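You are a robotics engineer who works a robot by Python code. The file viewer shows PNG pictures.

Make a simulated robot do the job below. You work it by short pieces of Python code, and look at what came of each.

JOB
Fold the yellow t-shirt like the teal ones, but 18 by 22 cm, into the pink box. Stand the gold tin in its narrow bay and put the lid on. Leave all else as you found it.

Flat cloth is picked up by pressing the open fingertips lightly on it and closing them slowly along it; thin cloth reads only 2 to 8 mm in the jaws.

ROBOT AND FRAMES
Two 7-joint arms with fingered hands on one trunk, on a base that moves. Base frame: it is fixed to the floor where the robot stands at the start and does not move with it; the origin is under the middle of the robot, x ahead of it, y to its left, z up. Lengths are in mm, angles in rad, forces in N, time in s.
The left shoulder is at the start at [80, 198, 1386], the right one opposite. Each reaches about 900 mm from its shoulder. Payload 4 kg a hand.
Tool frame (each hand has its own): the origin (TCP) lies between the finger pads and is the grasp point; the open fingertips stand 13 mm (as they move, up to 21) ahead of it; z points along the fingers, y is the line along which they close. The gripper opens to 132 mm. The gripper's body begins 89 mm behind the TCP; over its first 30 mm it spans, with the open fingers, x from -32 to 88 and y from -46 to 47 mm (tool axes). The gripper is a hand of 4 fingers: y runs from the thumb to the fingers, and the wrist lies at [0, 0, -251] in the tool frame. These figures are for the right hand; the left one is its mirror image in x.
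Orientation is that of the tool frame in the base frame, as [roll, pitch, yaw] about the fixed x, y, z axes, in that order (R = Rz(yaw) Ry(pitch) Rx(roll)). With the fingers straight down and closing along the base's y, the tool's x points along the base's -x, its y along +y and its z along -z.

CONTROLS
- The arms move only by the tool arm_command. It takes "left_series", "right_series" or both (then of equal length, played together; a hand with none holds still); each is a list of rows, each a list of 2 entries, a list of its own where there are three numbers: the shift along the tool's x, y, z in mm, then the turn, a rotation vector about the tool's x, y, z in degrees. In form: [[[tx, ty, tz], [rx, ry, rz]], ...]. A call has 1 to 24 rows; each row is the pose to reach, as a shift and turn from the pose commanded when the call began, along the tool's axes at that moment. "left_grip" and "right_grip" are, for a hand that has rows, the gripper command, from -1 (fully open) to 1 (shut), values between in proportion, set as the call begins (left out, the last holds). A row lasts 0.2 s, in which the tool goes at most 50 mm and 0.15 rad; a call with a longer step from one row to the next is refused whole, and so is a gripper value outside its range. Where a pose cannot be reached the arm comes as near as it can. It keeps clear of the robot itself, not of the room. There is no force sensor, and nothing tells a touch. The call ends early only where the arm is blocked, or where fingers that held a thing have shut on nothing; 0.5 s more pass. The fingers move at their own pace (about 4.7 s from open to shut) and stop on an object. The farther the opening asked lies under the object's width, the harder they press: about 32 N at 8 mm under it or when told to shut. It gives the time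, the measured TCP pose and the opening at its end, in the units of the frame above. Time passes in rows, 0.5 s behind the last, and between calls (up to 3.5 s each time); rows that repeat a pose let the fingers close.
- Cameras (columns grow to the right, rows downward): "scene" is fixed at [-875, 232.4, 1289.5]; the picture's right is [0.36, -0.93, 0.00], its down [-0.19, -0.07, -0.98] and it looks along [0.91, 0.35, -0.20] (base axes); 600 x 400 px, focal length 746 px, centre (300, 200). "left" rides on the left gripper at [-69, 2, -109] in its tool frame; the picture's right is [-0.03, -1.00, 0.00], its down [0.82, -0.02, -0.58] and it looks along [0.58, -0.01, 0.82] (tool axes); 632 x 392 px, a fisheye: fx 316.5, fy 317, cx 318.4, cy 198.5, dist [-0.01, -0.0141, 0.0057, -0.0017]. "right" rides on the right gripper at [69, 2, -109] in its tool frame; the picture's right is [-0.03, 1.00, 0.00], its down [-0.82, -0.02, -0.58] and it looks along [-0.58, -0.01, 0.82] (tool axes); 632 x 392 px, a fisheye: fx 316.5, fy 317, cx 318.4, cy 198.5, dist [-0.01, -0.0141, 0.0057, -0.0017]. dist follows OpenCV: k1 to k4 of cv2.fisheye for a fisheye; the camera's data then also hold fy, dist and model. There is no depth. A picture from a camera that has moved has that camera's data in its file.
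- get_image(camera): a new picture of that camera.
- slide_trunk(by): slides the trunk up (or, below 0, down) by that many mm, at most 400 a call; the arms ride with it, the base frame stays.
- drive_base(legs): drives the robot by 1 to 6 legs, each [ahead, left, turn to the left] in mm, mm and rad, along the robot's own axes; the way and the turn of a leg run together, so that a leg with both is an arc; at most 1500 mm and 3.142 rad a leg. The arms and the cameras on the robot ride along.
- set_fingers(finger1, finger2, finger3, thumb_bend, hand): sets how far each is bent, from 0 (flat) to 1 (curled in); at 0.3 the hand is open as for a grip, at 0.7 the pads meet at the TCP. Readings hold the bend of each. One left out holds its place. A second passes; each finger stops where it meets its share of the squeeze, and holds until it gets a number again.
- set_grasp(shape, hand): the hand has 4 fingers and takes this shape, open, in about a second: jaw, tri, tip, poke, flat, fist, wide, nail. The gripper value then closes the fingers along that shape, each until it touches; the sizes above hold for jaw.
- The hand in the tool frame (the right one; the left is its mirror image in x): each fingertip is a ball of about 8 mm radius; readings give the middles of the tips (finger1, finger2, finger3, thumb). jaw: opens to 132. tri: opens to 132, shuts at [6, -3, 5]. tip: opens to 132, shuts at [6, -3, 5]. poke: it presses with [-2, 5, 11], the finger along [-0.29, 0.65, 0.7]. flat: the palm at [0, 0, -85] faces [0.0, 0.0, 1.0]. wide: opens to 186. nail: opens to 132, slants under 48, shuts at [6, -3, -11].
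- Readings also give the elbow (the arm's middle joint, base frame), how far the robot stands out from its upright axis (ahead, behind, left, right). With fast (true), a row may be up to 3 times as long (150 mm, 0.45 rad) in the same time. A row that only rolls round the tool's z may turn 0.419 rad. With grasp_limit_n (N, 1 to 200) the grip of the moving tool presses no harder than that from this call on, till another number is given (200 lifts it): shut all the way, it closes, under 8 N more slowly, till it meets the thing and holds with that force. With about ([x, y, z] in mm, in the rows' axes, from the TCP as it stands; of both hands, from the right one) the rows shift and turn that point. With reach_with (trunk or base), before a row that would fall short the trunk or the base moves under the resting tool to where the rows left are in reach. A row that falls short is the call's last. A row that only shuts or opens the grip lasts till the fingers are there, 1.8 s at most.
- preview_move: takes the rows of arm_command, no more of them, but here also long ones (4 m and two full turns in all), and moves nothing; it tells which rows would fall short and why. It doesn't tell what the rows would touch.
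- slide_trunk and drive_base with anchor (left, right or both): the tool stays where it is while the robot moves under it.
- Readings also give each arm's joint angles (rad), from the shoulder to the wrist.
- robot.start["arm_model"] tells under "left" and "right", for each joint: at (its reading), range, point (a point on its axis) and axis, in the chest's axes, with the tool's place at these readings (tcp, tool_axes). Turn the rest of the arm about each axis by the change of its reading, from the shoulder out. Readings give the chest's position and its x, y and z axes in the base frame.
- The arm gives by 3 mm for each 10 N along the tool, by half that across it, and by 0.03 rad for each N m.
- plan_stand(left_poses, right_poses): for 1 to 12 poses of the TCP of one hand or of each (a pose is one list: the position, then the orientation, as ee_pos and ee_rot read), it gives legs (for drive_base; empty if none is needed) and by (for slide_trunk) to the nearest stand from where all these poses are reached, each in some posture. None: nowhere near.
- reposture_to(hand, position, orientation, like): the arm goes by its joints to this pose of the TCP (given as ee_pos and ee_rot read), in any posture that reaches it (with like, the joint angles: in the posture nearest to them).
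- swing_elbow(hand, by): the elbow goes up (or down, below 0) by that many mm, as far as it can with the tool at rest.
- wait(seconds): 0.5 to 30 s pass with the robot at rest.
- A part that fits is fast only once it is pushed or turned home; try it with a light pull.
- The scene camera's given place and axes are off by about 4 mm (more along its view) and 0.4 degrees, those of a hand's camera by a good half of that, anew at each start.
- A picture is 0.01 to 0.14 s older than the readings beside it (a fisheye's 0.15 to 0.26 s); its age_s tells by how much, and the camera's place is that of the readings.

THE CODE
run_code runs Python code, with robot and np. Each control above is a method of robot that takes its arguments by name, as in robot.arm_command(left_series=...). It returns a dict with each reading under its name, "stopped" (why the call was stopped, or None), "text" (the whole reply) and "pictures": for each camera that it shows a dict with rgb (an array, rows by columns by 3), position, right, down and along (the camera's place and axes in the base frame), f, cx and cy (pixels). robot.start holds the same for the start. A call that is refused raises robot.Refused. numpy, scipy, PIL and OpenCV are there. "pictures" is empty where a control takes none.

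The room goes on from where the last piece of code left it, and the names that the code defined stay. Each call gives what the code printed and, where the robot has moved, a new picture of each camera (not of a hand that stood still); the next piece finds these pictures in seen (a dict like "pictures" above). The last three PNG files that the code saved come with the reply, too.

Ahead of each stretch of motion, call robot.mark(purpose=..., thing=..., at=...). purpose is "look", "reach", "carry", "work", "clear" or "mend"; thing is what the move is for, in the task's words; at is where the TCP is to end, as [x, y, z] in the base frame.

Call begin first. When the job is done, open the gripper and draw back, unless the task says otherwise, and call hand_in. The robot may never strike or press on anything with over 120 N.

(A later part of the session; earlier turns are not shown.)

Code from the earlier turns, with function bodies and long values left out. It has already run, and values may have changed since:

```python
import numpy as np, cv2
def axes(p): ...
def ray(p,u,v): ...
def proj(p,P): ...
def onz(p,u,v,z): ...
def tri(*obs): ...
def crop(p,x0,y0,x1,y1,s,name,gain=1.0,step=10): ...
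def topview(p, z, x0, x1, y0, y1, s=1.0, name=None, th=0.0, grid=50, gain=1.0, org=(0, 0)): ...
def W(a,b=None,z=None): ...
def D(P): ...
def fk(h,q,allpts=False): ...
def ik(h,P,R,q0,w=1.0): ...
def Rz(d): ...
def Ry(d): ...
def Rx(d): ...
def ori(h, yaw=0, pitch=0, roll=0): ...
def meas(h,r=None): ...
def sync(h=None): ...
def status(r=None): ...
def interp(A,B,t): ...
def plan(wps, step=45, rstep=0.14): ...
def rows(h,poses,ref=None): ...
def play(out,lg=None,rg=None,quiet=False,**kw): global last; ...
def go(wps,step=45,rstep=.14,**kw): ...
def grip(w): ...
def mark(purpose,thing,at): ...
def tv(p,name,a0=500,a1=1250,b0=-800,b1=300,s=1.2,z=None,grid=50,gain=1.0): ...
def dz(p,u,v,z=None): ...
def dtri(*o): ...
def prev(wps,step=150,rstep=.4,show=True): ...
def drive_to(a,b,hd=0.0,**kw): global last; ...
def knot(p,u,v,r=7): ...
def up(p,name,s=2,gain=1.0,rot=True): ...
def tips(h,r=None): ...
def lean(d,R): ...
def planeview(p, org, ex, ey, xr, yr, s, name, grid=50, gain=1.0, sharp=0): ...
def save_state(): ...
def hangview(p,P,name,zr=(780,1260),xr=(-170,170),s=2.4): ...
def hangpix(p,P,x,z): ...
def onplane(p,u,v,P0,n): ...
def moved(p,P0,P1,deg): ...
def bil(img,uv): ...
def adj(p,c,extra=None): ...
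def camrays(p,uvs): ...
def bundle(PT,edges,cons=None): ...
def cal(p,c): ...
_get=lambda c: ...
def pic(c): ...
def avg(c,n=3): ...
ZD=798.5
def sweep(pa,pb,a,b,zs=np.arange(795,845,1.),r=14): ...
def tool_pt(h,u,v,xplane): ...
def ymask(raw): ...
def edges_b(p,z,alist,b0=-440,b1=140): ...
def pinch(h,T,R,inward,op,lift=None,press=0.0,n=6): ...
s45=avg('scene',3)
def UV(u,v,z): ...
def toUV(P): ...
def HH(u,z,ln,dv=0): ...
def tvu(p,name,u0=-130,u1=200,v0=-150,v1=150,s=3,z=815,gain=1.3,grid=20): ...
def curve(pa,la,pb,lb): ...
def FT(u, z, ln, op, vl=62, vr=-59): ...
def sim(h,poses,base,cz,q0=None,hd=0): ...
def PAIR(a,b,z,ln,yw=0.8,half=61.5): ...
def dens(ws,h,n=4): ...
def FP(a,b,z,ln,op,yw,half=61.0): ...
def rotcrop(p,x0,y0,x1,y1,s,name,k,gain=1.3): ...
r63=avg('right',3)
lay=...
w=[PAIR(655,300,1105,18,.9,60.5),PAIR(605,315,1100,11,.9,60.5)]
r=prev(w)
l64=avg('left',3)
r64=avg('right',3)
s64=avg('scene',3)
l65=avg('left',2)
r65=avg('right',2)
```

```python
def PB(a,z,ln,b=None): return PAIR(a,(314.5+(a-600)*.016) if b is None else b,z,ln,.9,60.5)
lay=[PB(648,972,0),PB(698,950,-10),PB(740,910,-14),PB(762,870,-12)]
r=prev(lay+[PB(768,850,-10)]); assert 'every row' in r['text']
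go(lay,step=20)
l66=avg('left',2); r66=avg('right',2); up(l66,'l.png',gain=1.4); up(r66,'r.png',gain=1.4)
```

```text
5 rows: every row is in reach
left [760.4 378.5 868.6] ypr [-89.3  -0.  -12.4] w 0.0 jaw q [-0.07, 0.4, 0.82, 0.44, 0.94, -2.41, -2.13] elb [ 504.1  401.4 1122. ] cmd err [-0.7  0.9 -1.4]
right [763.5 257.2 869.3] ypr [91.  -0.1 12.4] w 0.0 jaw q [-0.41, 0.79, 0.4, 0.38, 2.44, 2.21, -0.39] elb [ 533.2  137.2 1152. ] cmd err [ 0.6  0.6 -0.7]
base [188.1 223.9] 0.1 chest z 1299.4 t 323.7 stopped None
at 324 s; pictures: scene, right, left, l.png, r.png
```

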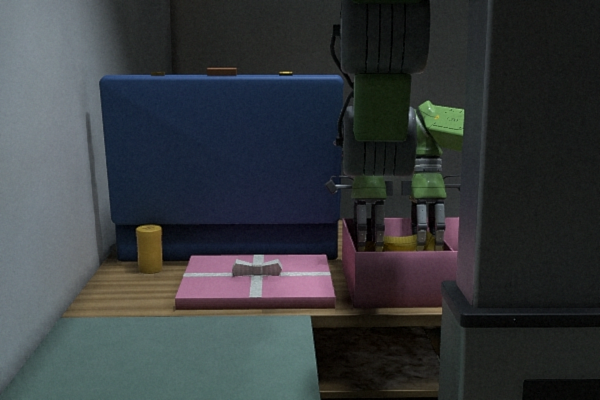

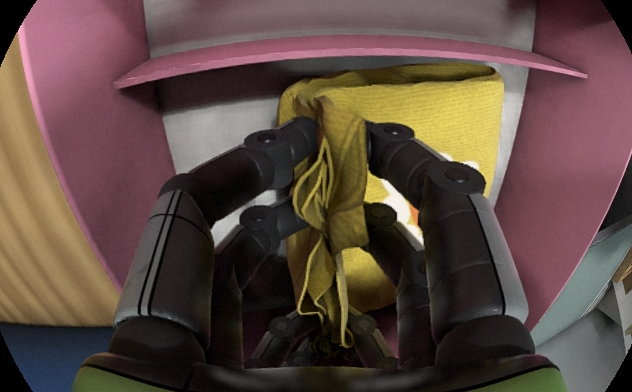

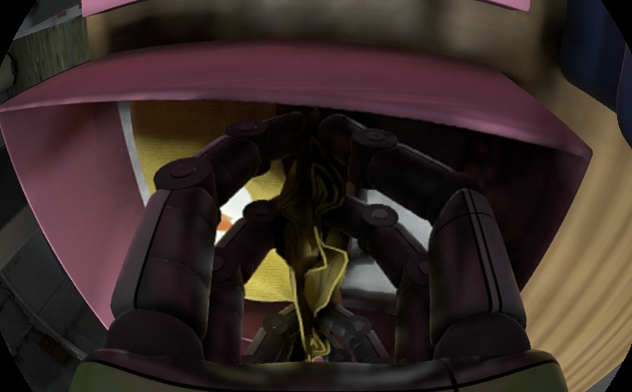

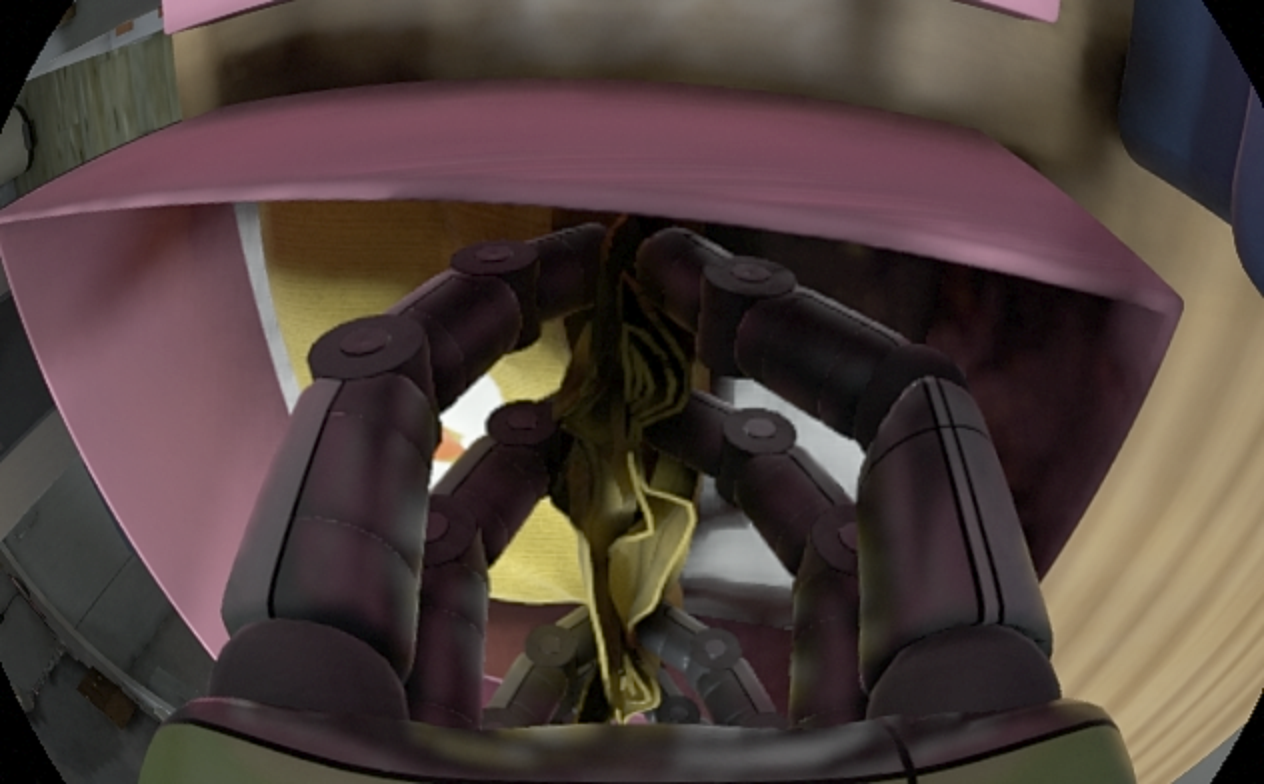

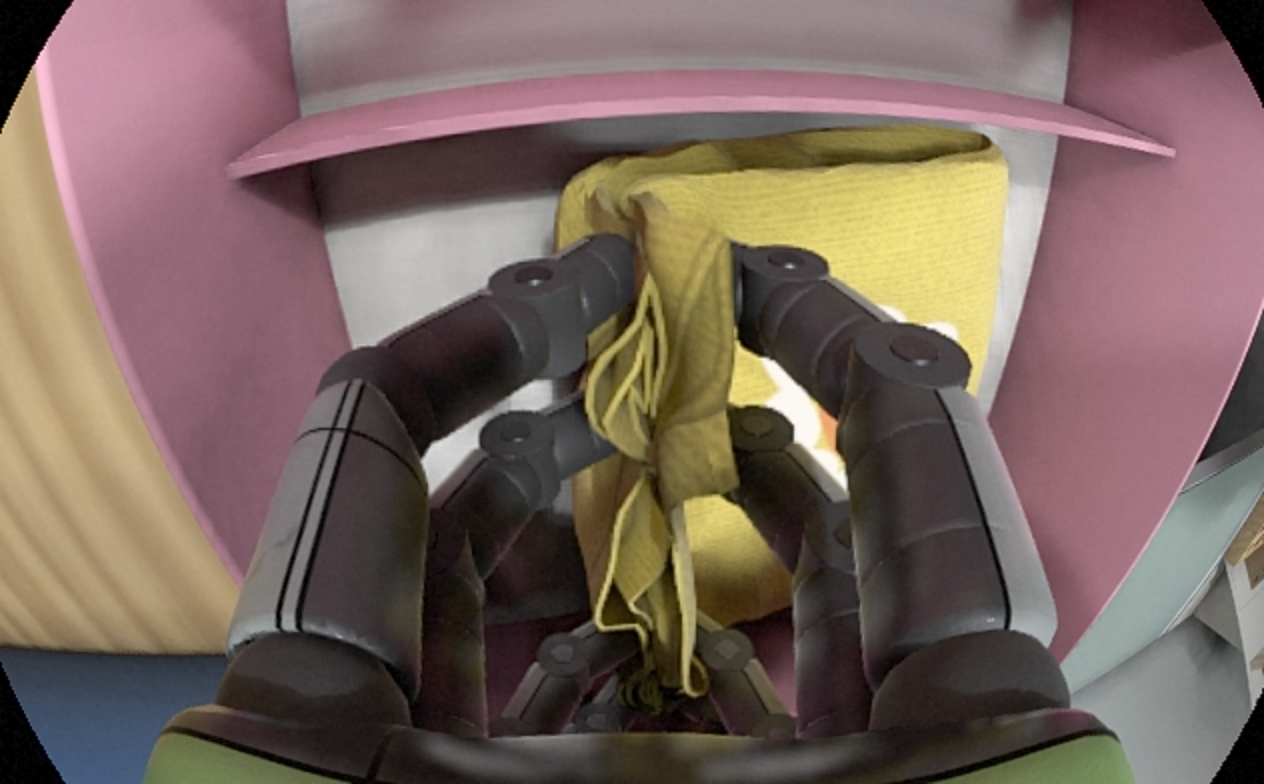

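```python
for px in [(503,85),(500,150),(492,190)]: print('R',dz(r66,*px,822).round())
for px in [(131,105),(136,145),(147,185)]: print('L',dz(l66,*px,822).round())
for px in [(283,95),(278,120),(287,250),(296,300)]: print('Rbend',dz(r66,*px,830).round())
print('flower',dtri((r66,413,218),(l66,226,222)))
print(tips('left').round(),tips('right').round())
```

```text
R [629. 229. 822.]
R [617. 278. 822.]
R [613. 314. 822.]
L [617. 389. 822.]
L [614. 357. 822.]
L [615. 322. 822.]
Rbend [772. 232. 830.]
Rbend [775. 245. 830.]
Rbend [776. 332. 830.]
Rbend [774. 386. 830.]
flower (array([693.4, 315.6, 836.3]), [0.3, 0.3])
[[749. 397. 864.]
 [752. 361. 862.]
 [768. 361. 862.]
 [766. 398. 862.]] [[753. 239. 864.]
 [755. 275. 864.]
 [771. 275. 862.]
 [770. 239. 863.]]
at 324 s; pictures: none, as the robot has not moved
```

```python
go([PB(760,846,-10)],step=8)
l67=avg('left',2); r67=avg('right',2); up(r67,'r.png',gain=1.5); tv(r67,'tr.png',560,860,180,450,3,z=824,grid=20,gain=1.6)
```

```text
left [759.3 378.3 845.5] ypr [-89.3  -0.3 -10.2] w 0.0 jaw q [-0.08, 0.35, 0.78, 0.52, 0.87, -2.32, -2.19] elb [ 494.2  401.1 1104. ] cmd err [ 0.3  0.8 -0.5]
right [761.8 257.4 844.9] ypr [90.9  0.1 10. ] w 0.0 jaw q [-0.42, 0.72, 0.39, 0.45, 2.47, 2.14, -0.34] elb [ 522.6  135.  1132. ] cmd err [ 0.8  0.8 -1.1]
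base [188.1 223.9] 0.1 chest z 1299.5 t 325.4 stopped None
at 325 s; pictures: scene, right, left, r.png, tr.png
```

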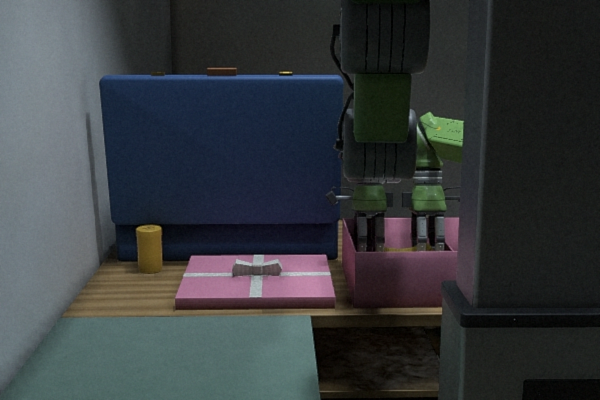

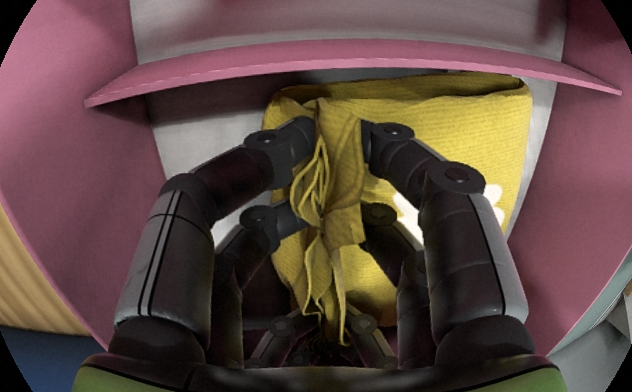

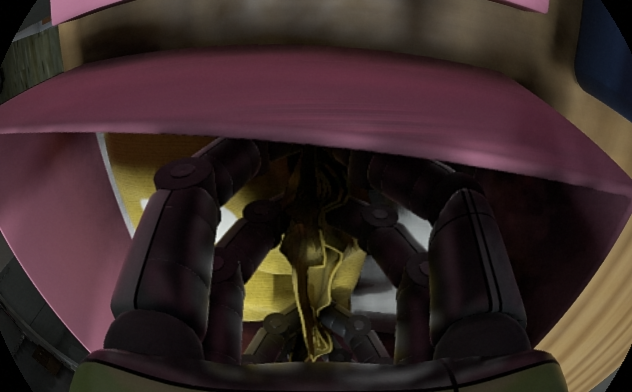

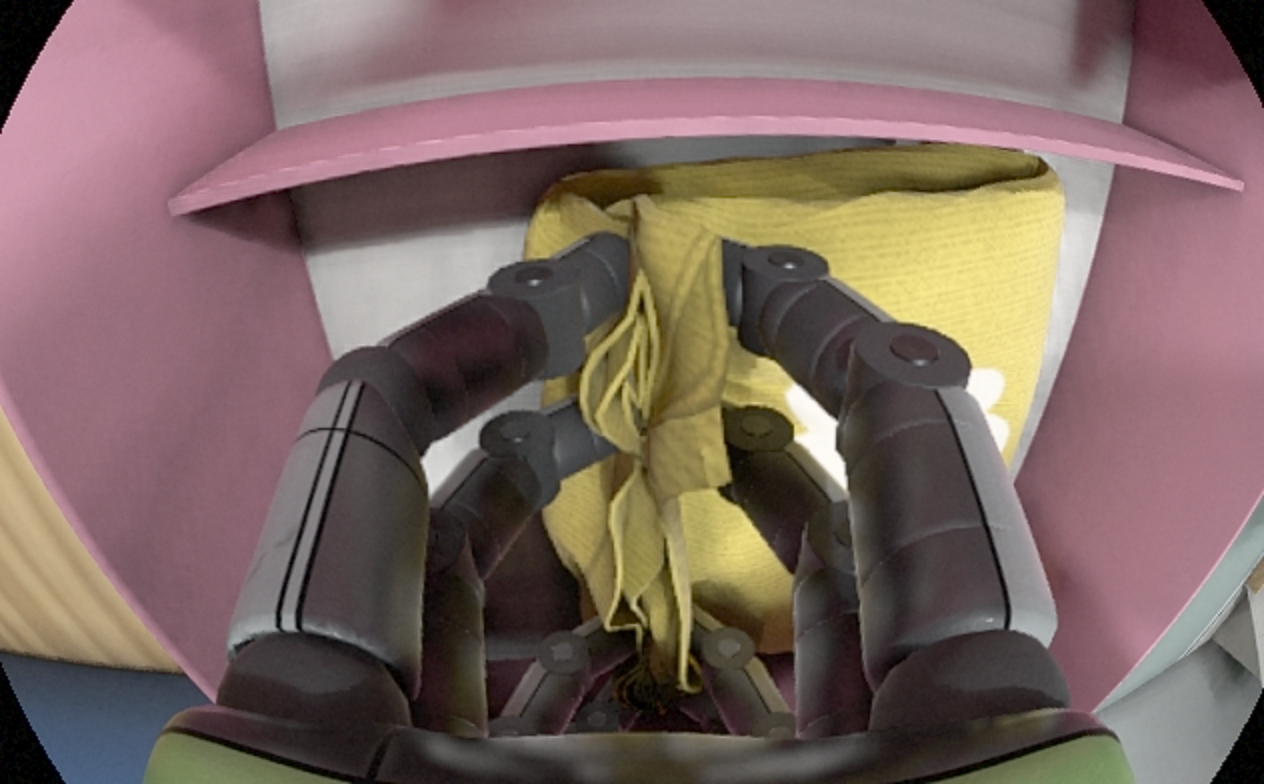

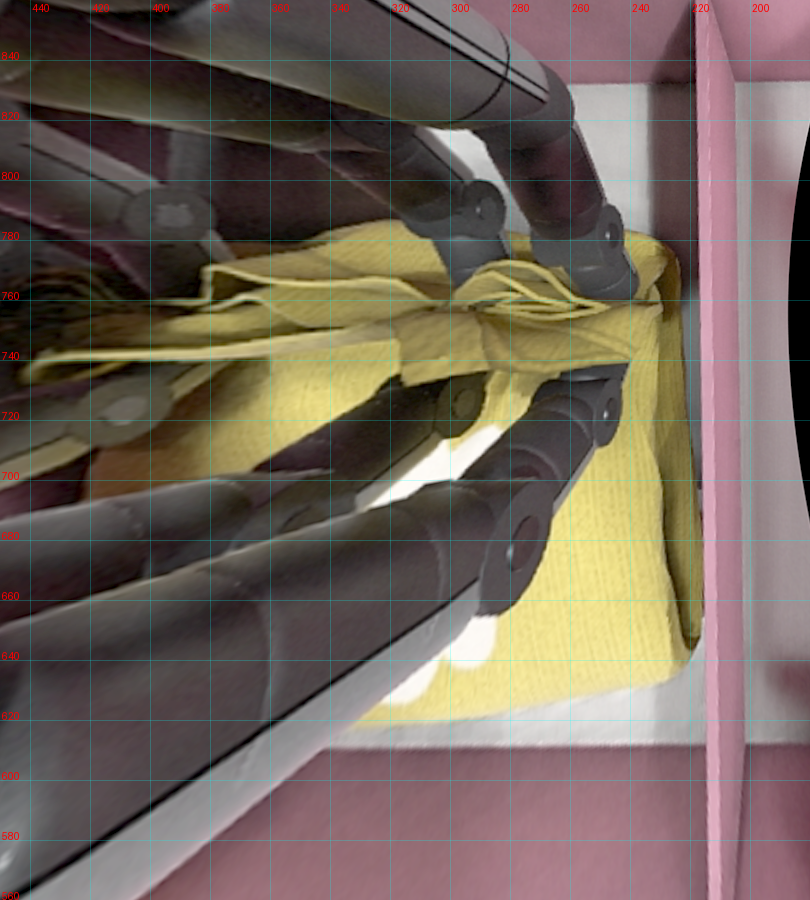

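```python
w0=[PB(779,848,-2)]
w1=[dict(PB(779,850,4),n=3),PB(790,870,14),PB(801,893,16),PB(800,930,14)]
r=prev(w0+w1); assert 'every row' in r['text']
go(w0,step=10,quiet=True)
mark('clear','yellow t-shirt',(800,317,930))
go(w1,step=12,lg=grip(21),rg=grip(21))
l68=avg('left',3); r68=avg('right',3); up(r68,'r.png',gain=1.5); up(l68,'l.png',gain=1.8)
```

```text
7 rows: every row is in reach
left [799.2 378.3 928.9] ypr [-89.2  -0.   13.7] w 21.4 jaw q [-0.09, 0.07, 0.99, 0.94, 0.74, -2.19, -2.28] elb [ 444.3  402.9 1081. ] cmd err [ 0.1  0.1 -1.1]
right [801.  257.6 928.1] ypr [ 91.2   0.1 -13.9] w 20.5 jaw q [-0.46, 0.37, 0.72, 0.85, 2.31, 2.13, -0.32] elb [ 470.6  123.7 1097. ] cmd err [ 0.1  0.4 -1.9]
base [188.1 223.9] 0.1 chest z 1299.4 t 329.1 stopped None
at 329 s; pictures: scene, right, left, r.png, l.png
```

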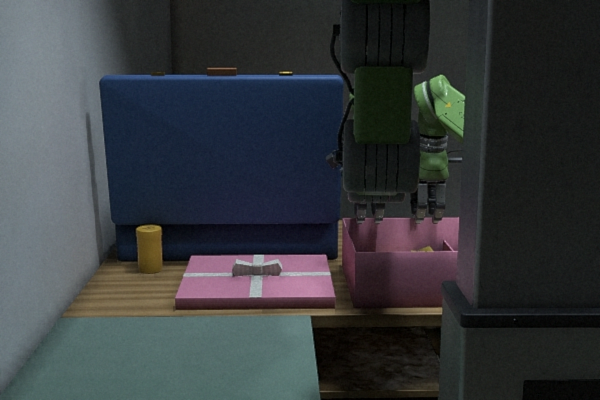

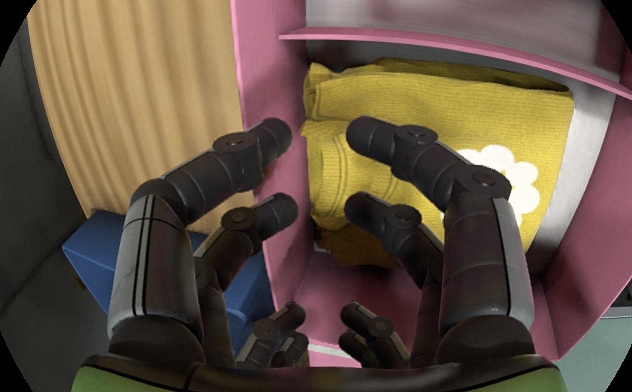

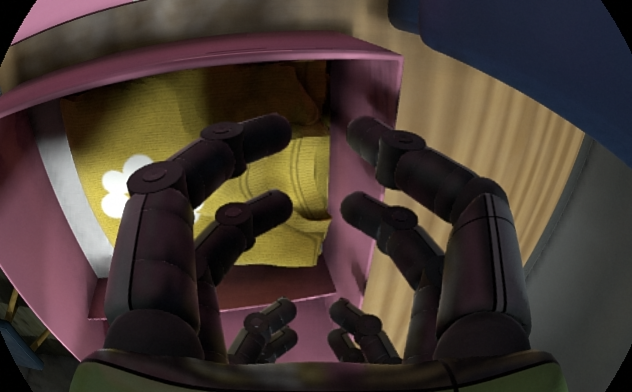

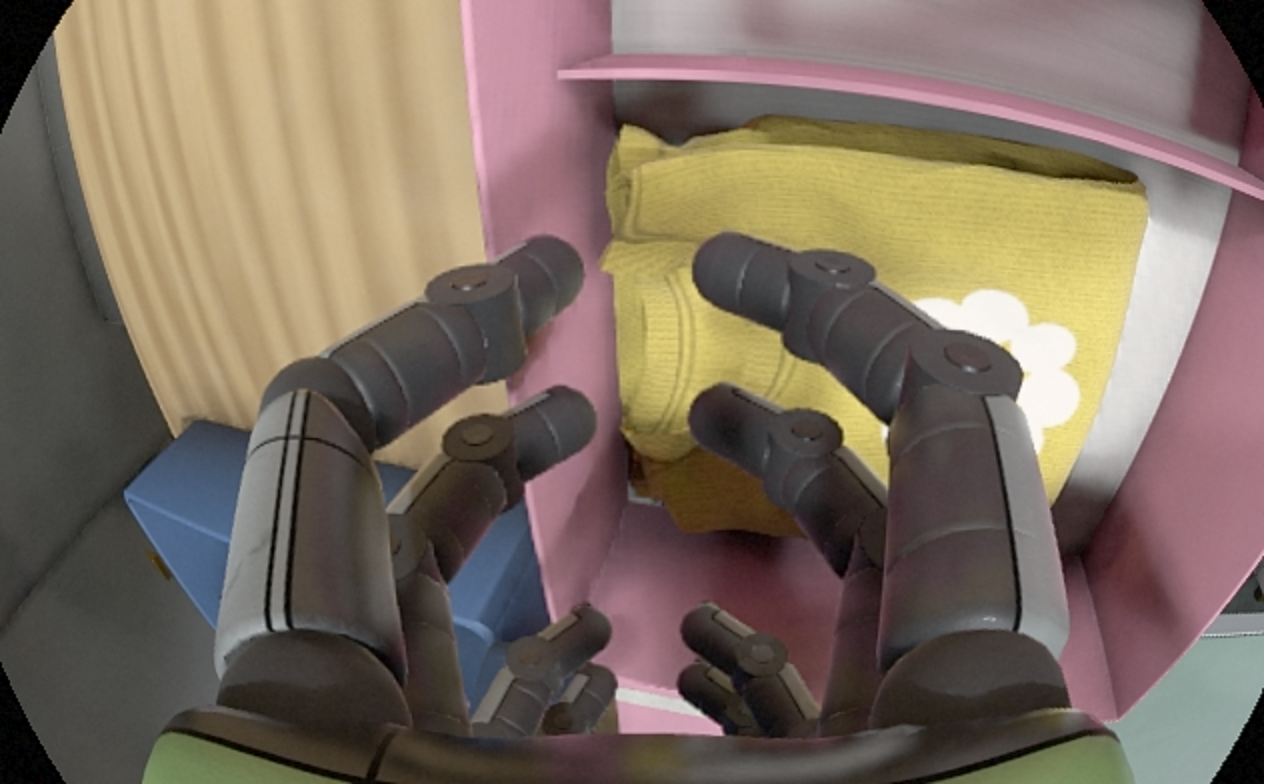

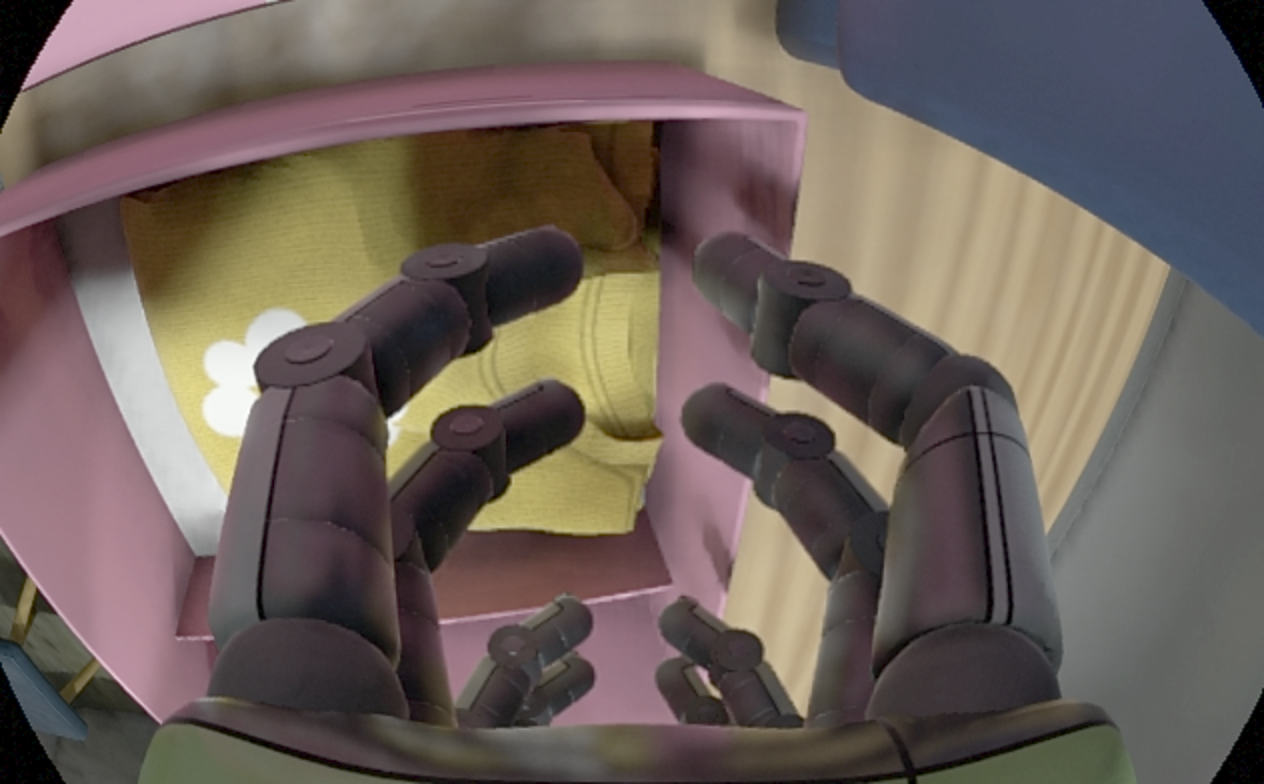

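```python
tv(r68,'tr.png',560,860,180,450,3,z=824,grid=20,gain=1.6); tv(l68,'tl.png',560,860,180,450,3,z=824,grid=20,gain=2.2)
crop(r68,290,40,420,280,4,'c1.png',1.6)
print('collar tip R',dtri((r68,301,133),(l68,331,218)))
print('flower petal',dtri((r68,512,164),(l68,110,217)))
```

```text
collar tip R (array([836.9, 279.9, 836.1]), [0.0, 0.0])
flower petal (array([658.9, 295.2, 816.9]), [14.9, 14.9])
at 329 s; pictures: tr.png, tl.png, c1.png
```

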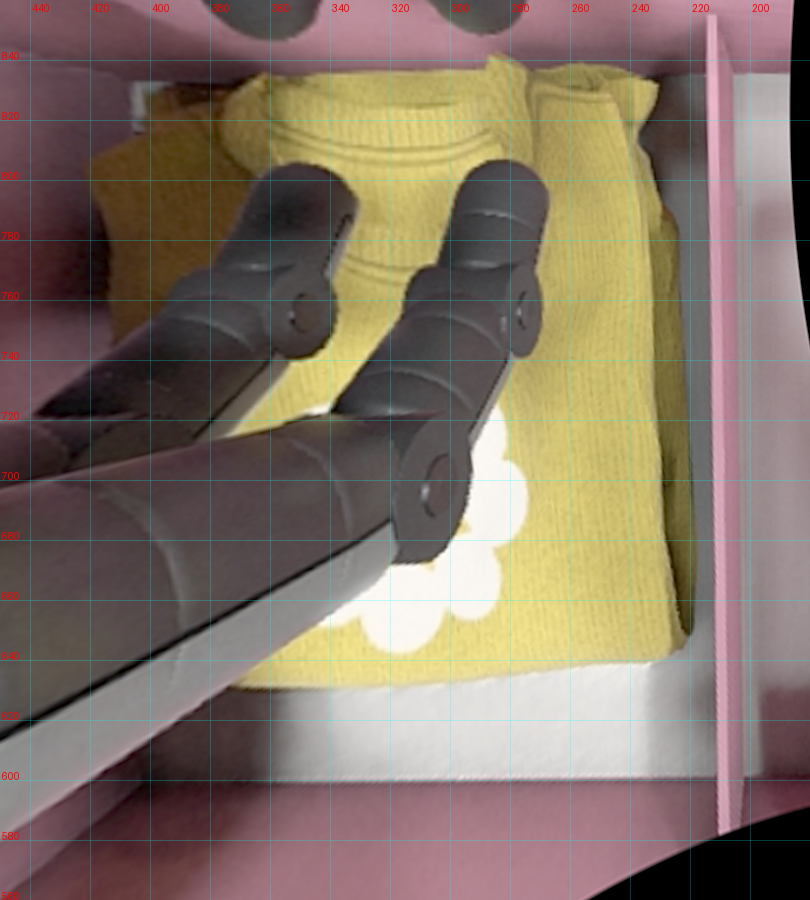

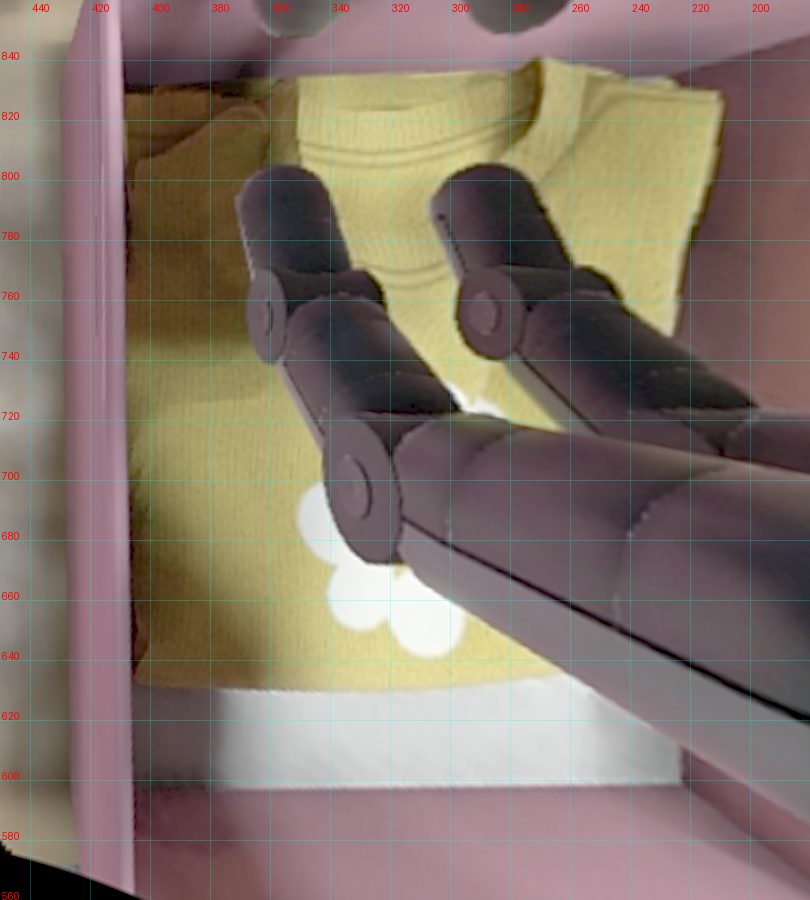

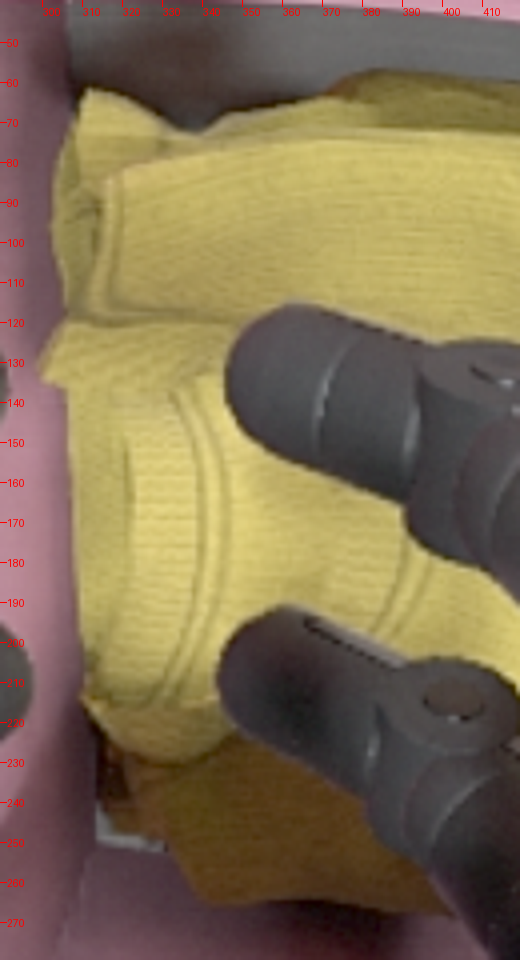

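```python
crop(s45,90,60,350,320,4,'c1.png',1.5); crop(r64,200,250,330,370,7,'c2.png',1.3)
for nm,px in [('case base L',(117,260)),('case base R',(337,259)),('wall/desk near',(62,317)),('wall/desk far',(108,258)),('tin base front',(150,272.5)),('tin base L',(138.5,270)),('tin base R',(162,270)),('lid FLb',(175.5,309)),('lid FRb',(334.5,308))]:
    print(nm,dz(s45,*px,ZD).round())
up(r65,'c3.png',gain=1.5)
```

```text
case base L [894. 931. 798.]
case base R [895. 435. 798.]
wall/desk near [546. 951. 798.]
wall/desk far [910. 954. 798.]
tin base front [802. 840. 798.]
tin base L [820. 868. 798.]
tin base R [819. 817. 798.]
lid FLb [584. 753. 798.]
lid FRb [585. 459. 798.]
at 329 s; pictures: c1.png, c2.png, c3.png
```

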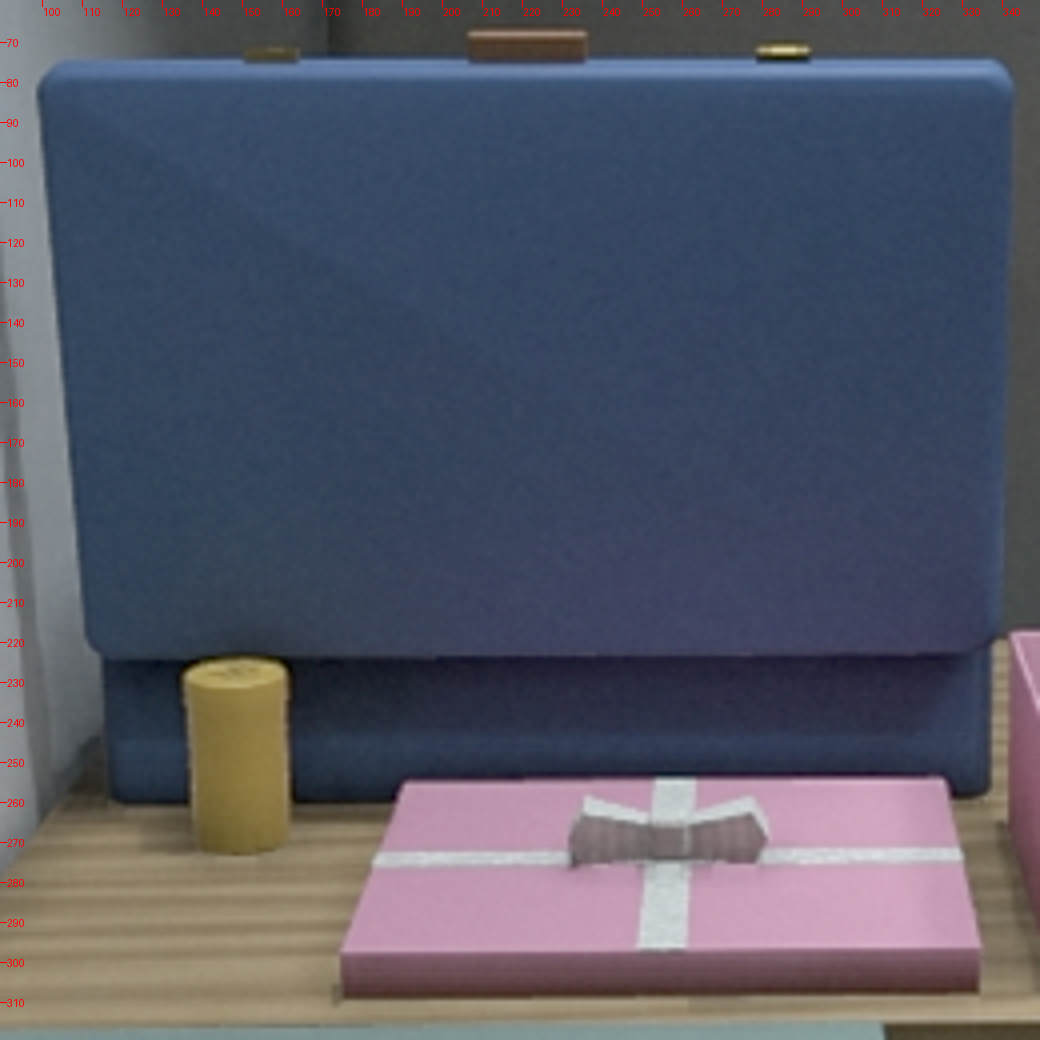

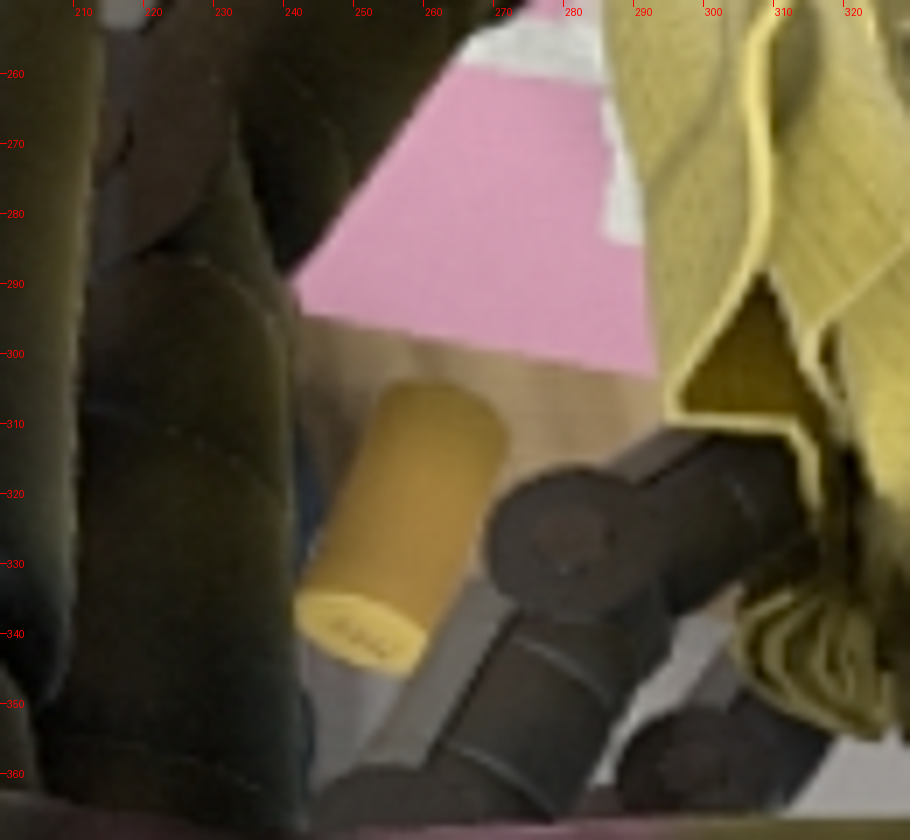

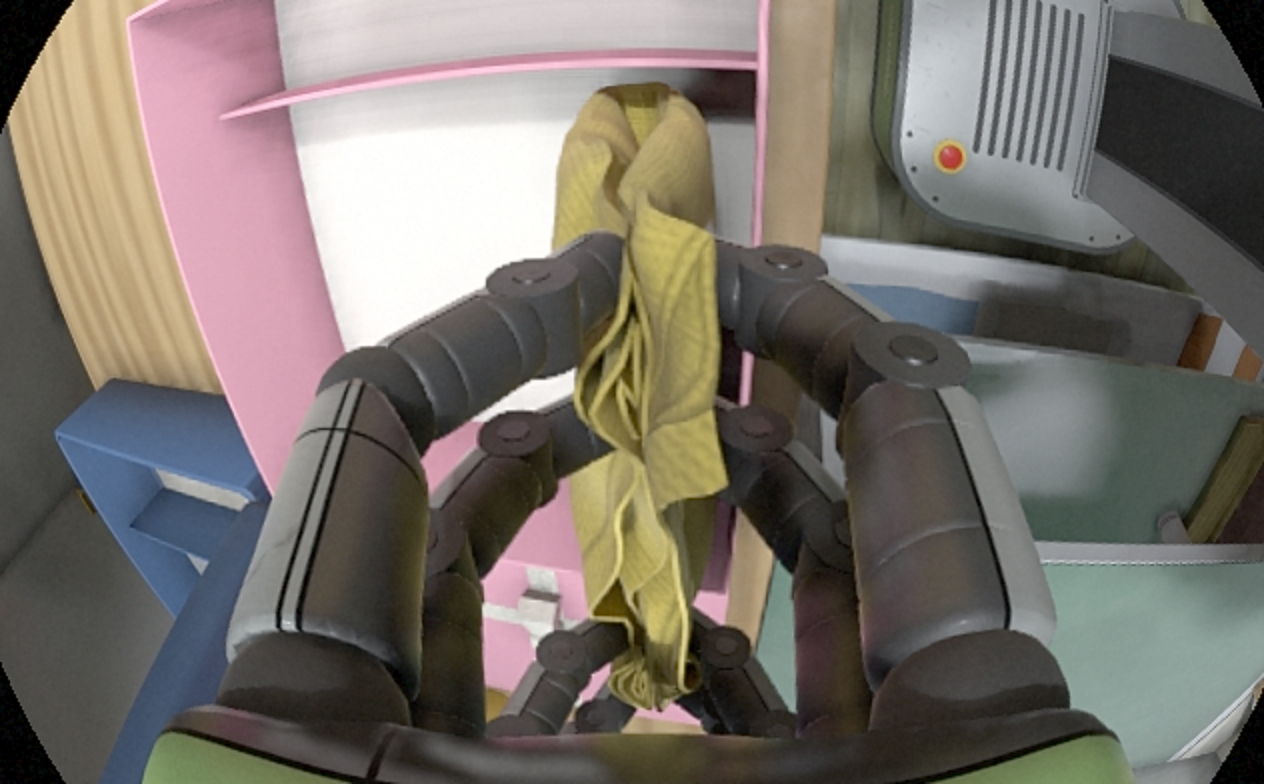

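```python
for nm,px,b in [('lid bottom L',(111,220),933),('lid top L',(99.5,82),933)]:
    print(nm,onplane(s45,*px,(0,b,0),(0,1,0)).round())
def same_width(pl,pr,w):
    best=None
    for a in np.arange(700,950,1.):
        A=onplane(s45,*pl,(a,0,0),(1,0,0));B=onplane(s45,*pr,(a,0,0),(1,0,0)); e=abs(A[1]-B[1]-w)
        if best is None or e<best[0]: best=(e,A.round(),B.round())
    return best
print(same_width((116.7,250),(337.3,249),498)); print(same_width((111,217),(339.5,215),498)); print(same_width((99.5,83),(343,83),498))
print('tin top',dtri((s45,148.6,227.8),(r64,251,340)))
print('tin top',dtri((s45,148.6,227.8),(r63,317,360)))
print('lid bottom R corner',dtri((s45,338,222),(l68,424,42)),dtri((s45,338,222),(l65,568,66)))
T=dtri((s45,148.6,227.8),(r64,251,340))[0]
for px in [(135.7,229),(161.7,228),(137,245),(161.7,245)]: print(onplane(s45,*px,(T[0],0,0),(1,0,0)).round(1))
```

```text
lid bottom L [869. 933. 897.]
lid top L [ 837.  933. 1199.]
(np.float64(0.0374854726784406), array([902., 932., 820.]), array([902., 434., 820.]))
(np.float64(0.12601701250594033), array([861., 931., 906.]), array([861., 433., 909.]))
(np.float64(0.0018138370531346482), array([ 823.,  929., 1197.]), array([ 823.,  431., 1197.]))
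tin top (array([815.8, 841. , 892.5]), [0.9, 0.9])
tin top (array([794.2, 835.4, 894. ]), [5.2, 5.2])
lid bottom R corner (array([859.7, 434.8, 893.7]), [1.1, 1.1]) (array([862.9, 435.5, 892.8]), [0.2, 0.2])
[815.8 868.7 890.9]
[815.8 813.6 892.9]
[815.8 867.6 855.6]
[815.8 815.1 855.4]
at 329 s; pictures: none, as the robot has not moved
```

```python
RS=ori('right',0.9,0)
w=[dict(left=((745,420,985),lean(14,ori('left',-85,0))),right=((775,260,960),lean(8,ori('right',75,0)))),
   dict(left=((690,600,1000),ori('left',-15,15)),right=((735,317,950),RS)),]
r=prev(w+[dict(right=((735,317,822),RS)),dict(right=((680,317,828),RS)),dict(right=((765,317,828),RS)),dict(left=((745,822,965),ori('left',15,40))),dict(left=((816,841,878),ori('left',15,40)))])
assert 'every row' in r['text']
mark('reach','yellow t-shirt',(735,317,822))
go(w,step=30,rstep=.11,lg=grip(72),rg=grip(124))
l69=avg('left',3); r69=avg('right',3); up(l69,'l.png',gain=1.2); up(r69,'r.png',gain=1.4); tv(r69,'tr.png',560,860,180,450,3,z=824,grid=20,gain=1.6)
```

```text
11 rows: every row is in reach
left [690.8 600.8 998.9] ypr [-15.   14.9  -0. ] w 71.8 jaw q [0.51, -0.26, 1.52, 0.86, 1.16, -2.48, -1.29] elb [ 380.7  480.4 1116. ] cmd err [ 0.8  0.8 -1.1]
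right [735.  318.4 949.1] ypr [ 1.  -0.2  0.1] w 121.7 jaw q [-0.56, 0.56, 0.56, 0.87, 2.06, 2.62, 1.03] elb [ 484.3  160.2 1112. ] cmd err [ 0.   1.4 -0.9]
base [188.1 223.9] 0.1 chest z 1296.0 t 332.8 stopped None
at 333 s; pictures: scene, right, left, l.png, r.png, tr.png
```

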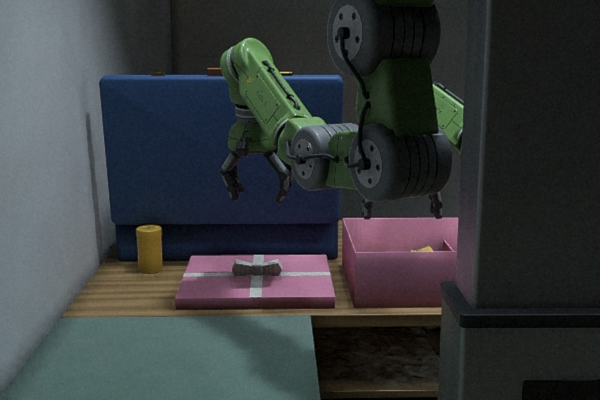

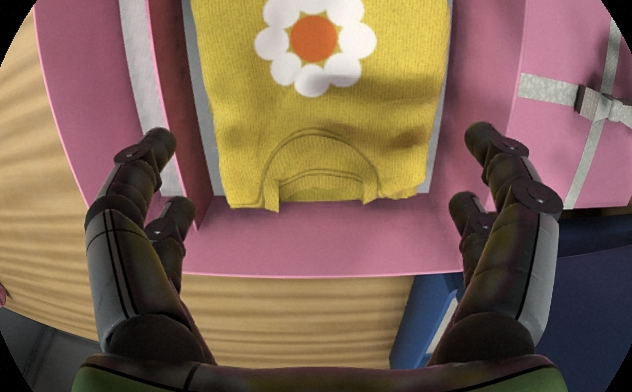

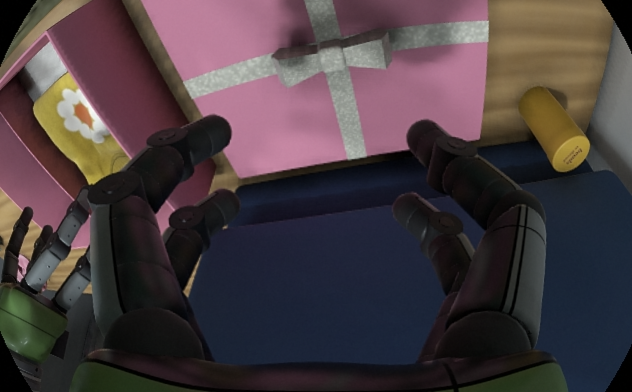

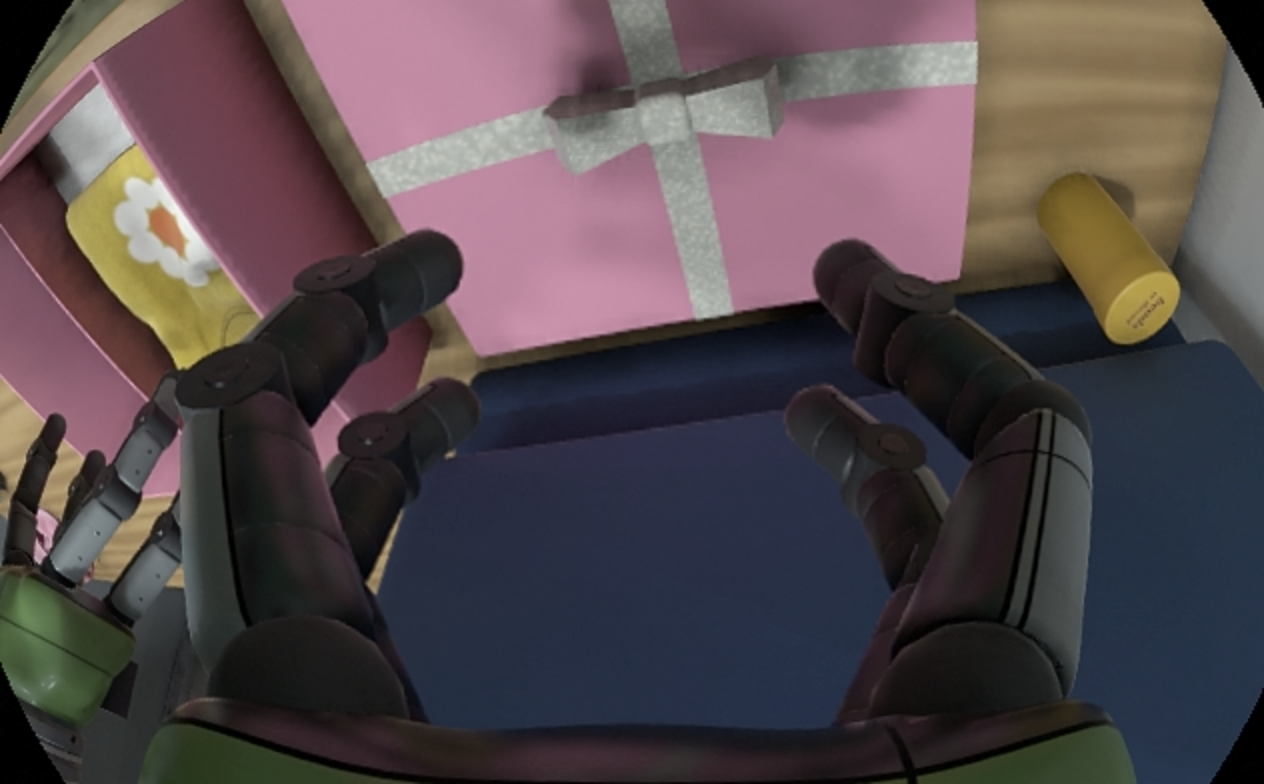

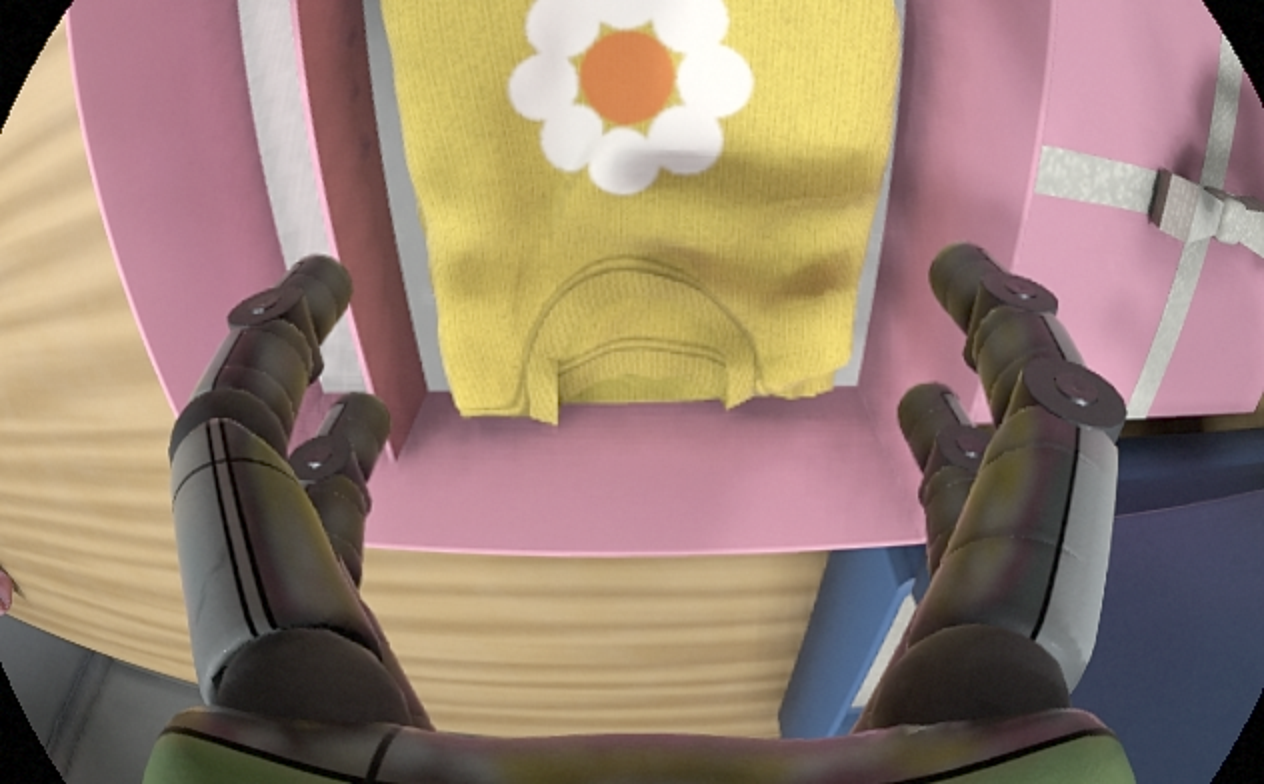

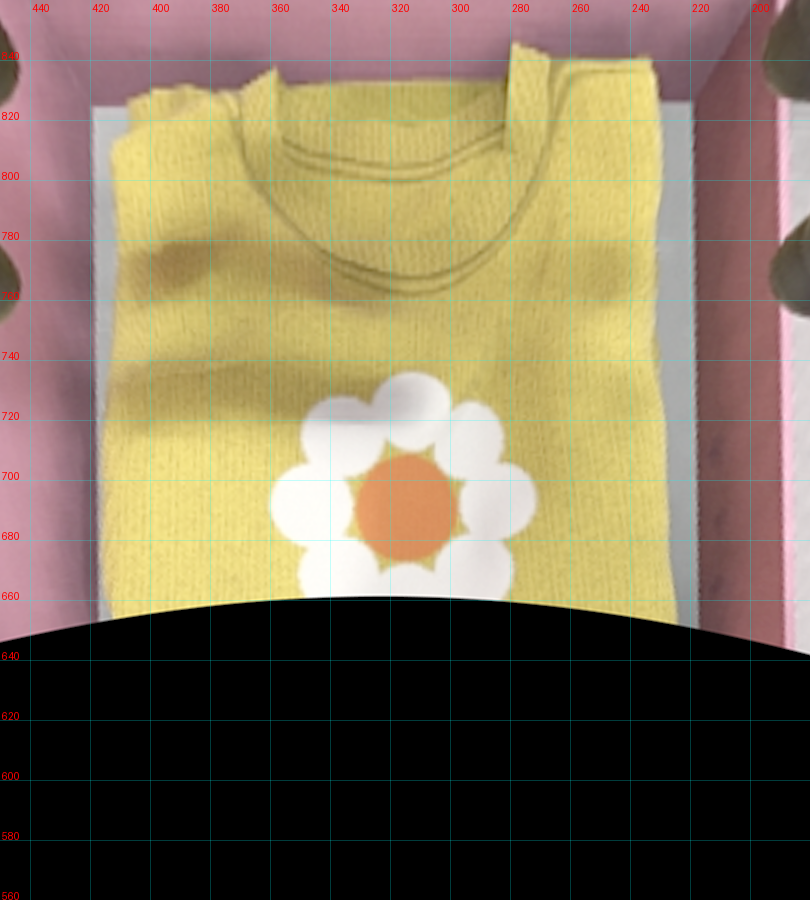

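```python
mark('work','yellow t-shirt',(703,319,820))
go([dict(right=((735,319,850),RS),step=35),dict(right=((735,319,820),RS),step=12),dict(right=((703,318.5,820),RS),step=7)])
print(tips('right').round(1))
r70=avg('right',2); l70=avg('left',2); up(r70,'r.png',gain=1.4); crop(l70,0,20,200,220,4,'c1.png',1.5)
```

```text
left [689.3 600.5 999.9] ypr [-15.   14.9   0.1] w 71.8 jaw q [0.51, -0.26, 1.52, 0.86, 1.16, -2.48, -1.29] elb [ 380.7  480.4 1116. ] cmd err [-0.7  0.5 -0.1]
right [705.9 321.1 826.7] ypr [1.  0.5 0.4] w 123.6 jaw q [-0.6, 0.49, 0.26, 1.04, 2.36, 2.22, 1.36] elb [ 449.5  146.3 1049. ] cmd err [2.9 2.6 6.7]
base [188.1 223.9] 0.1 chest z 1296.3 t 335.4 stopped None
[[686.7 386.6 819.9]
 [722.3 385.4 819.9]
 [725.6 256.  819.3]
 [689.1 254.6 819.4]]
at 335 s; pictures: scene, right, r.png, c1.png
```

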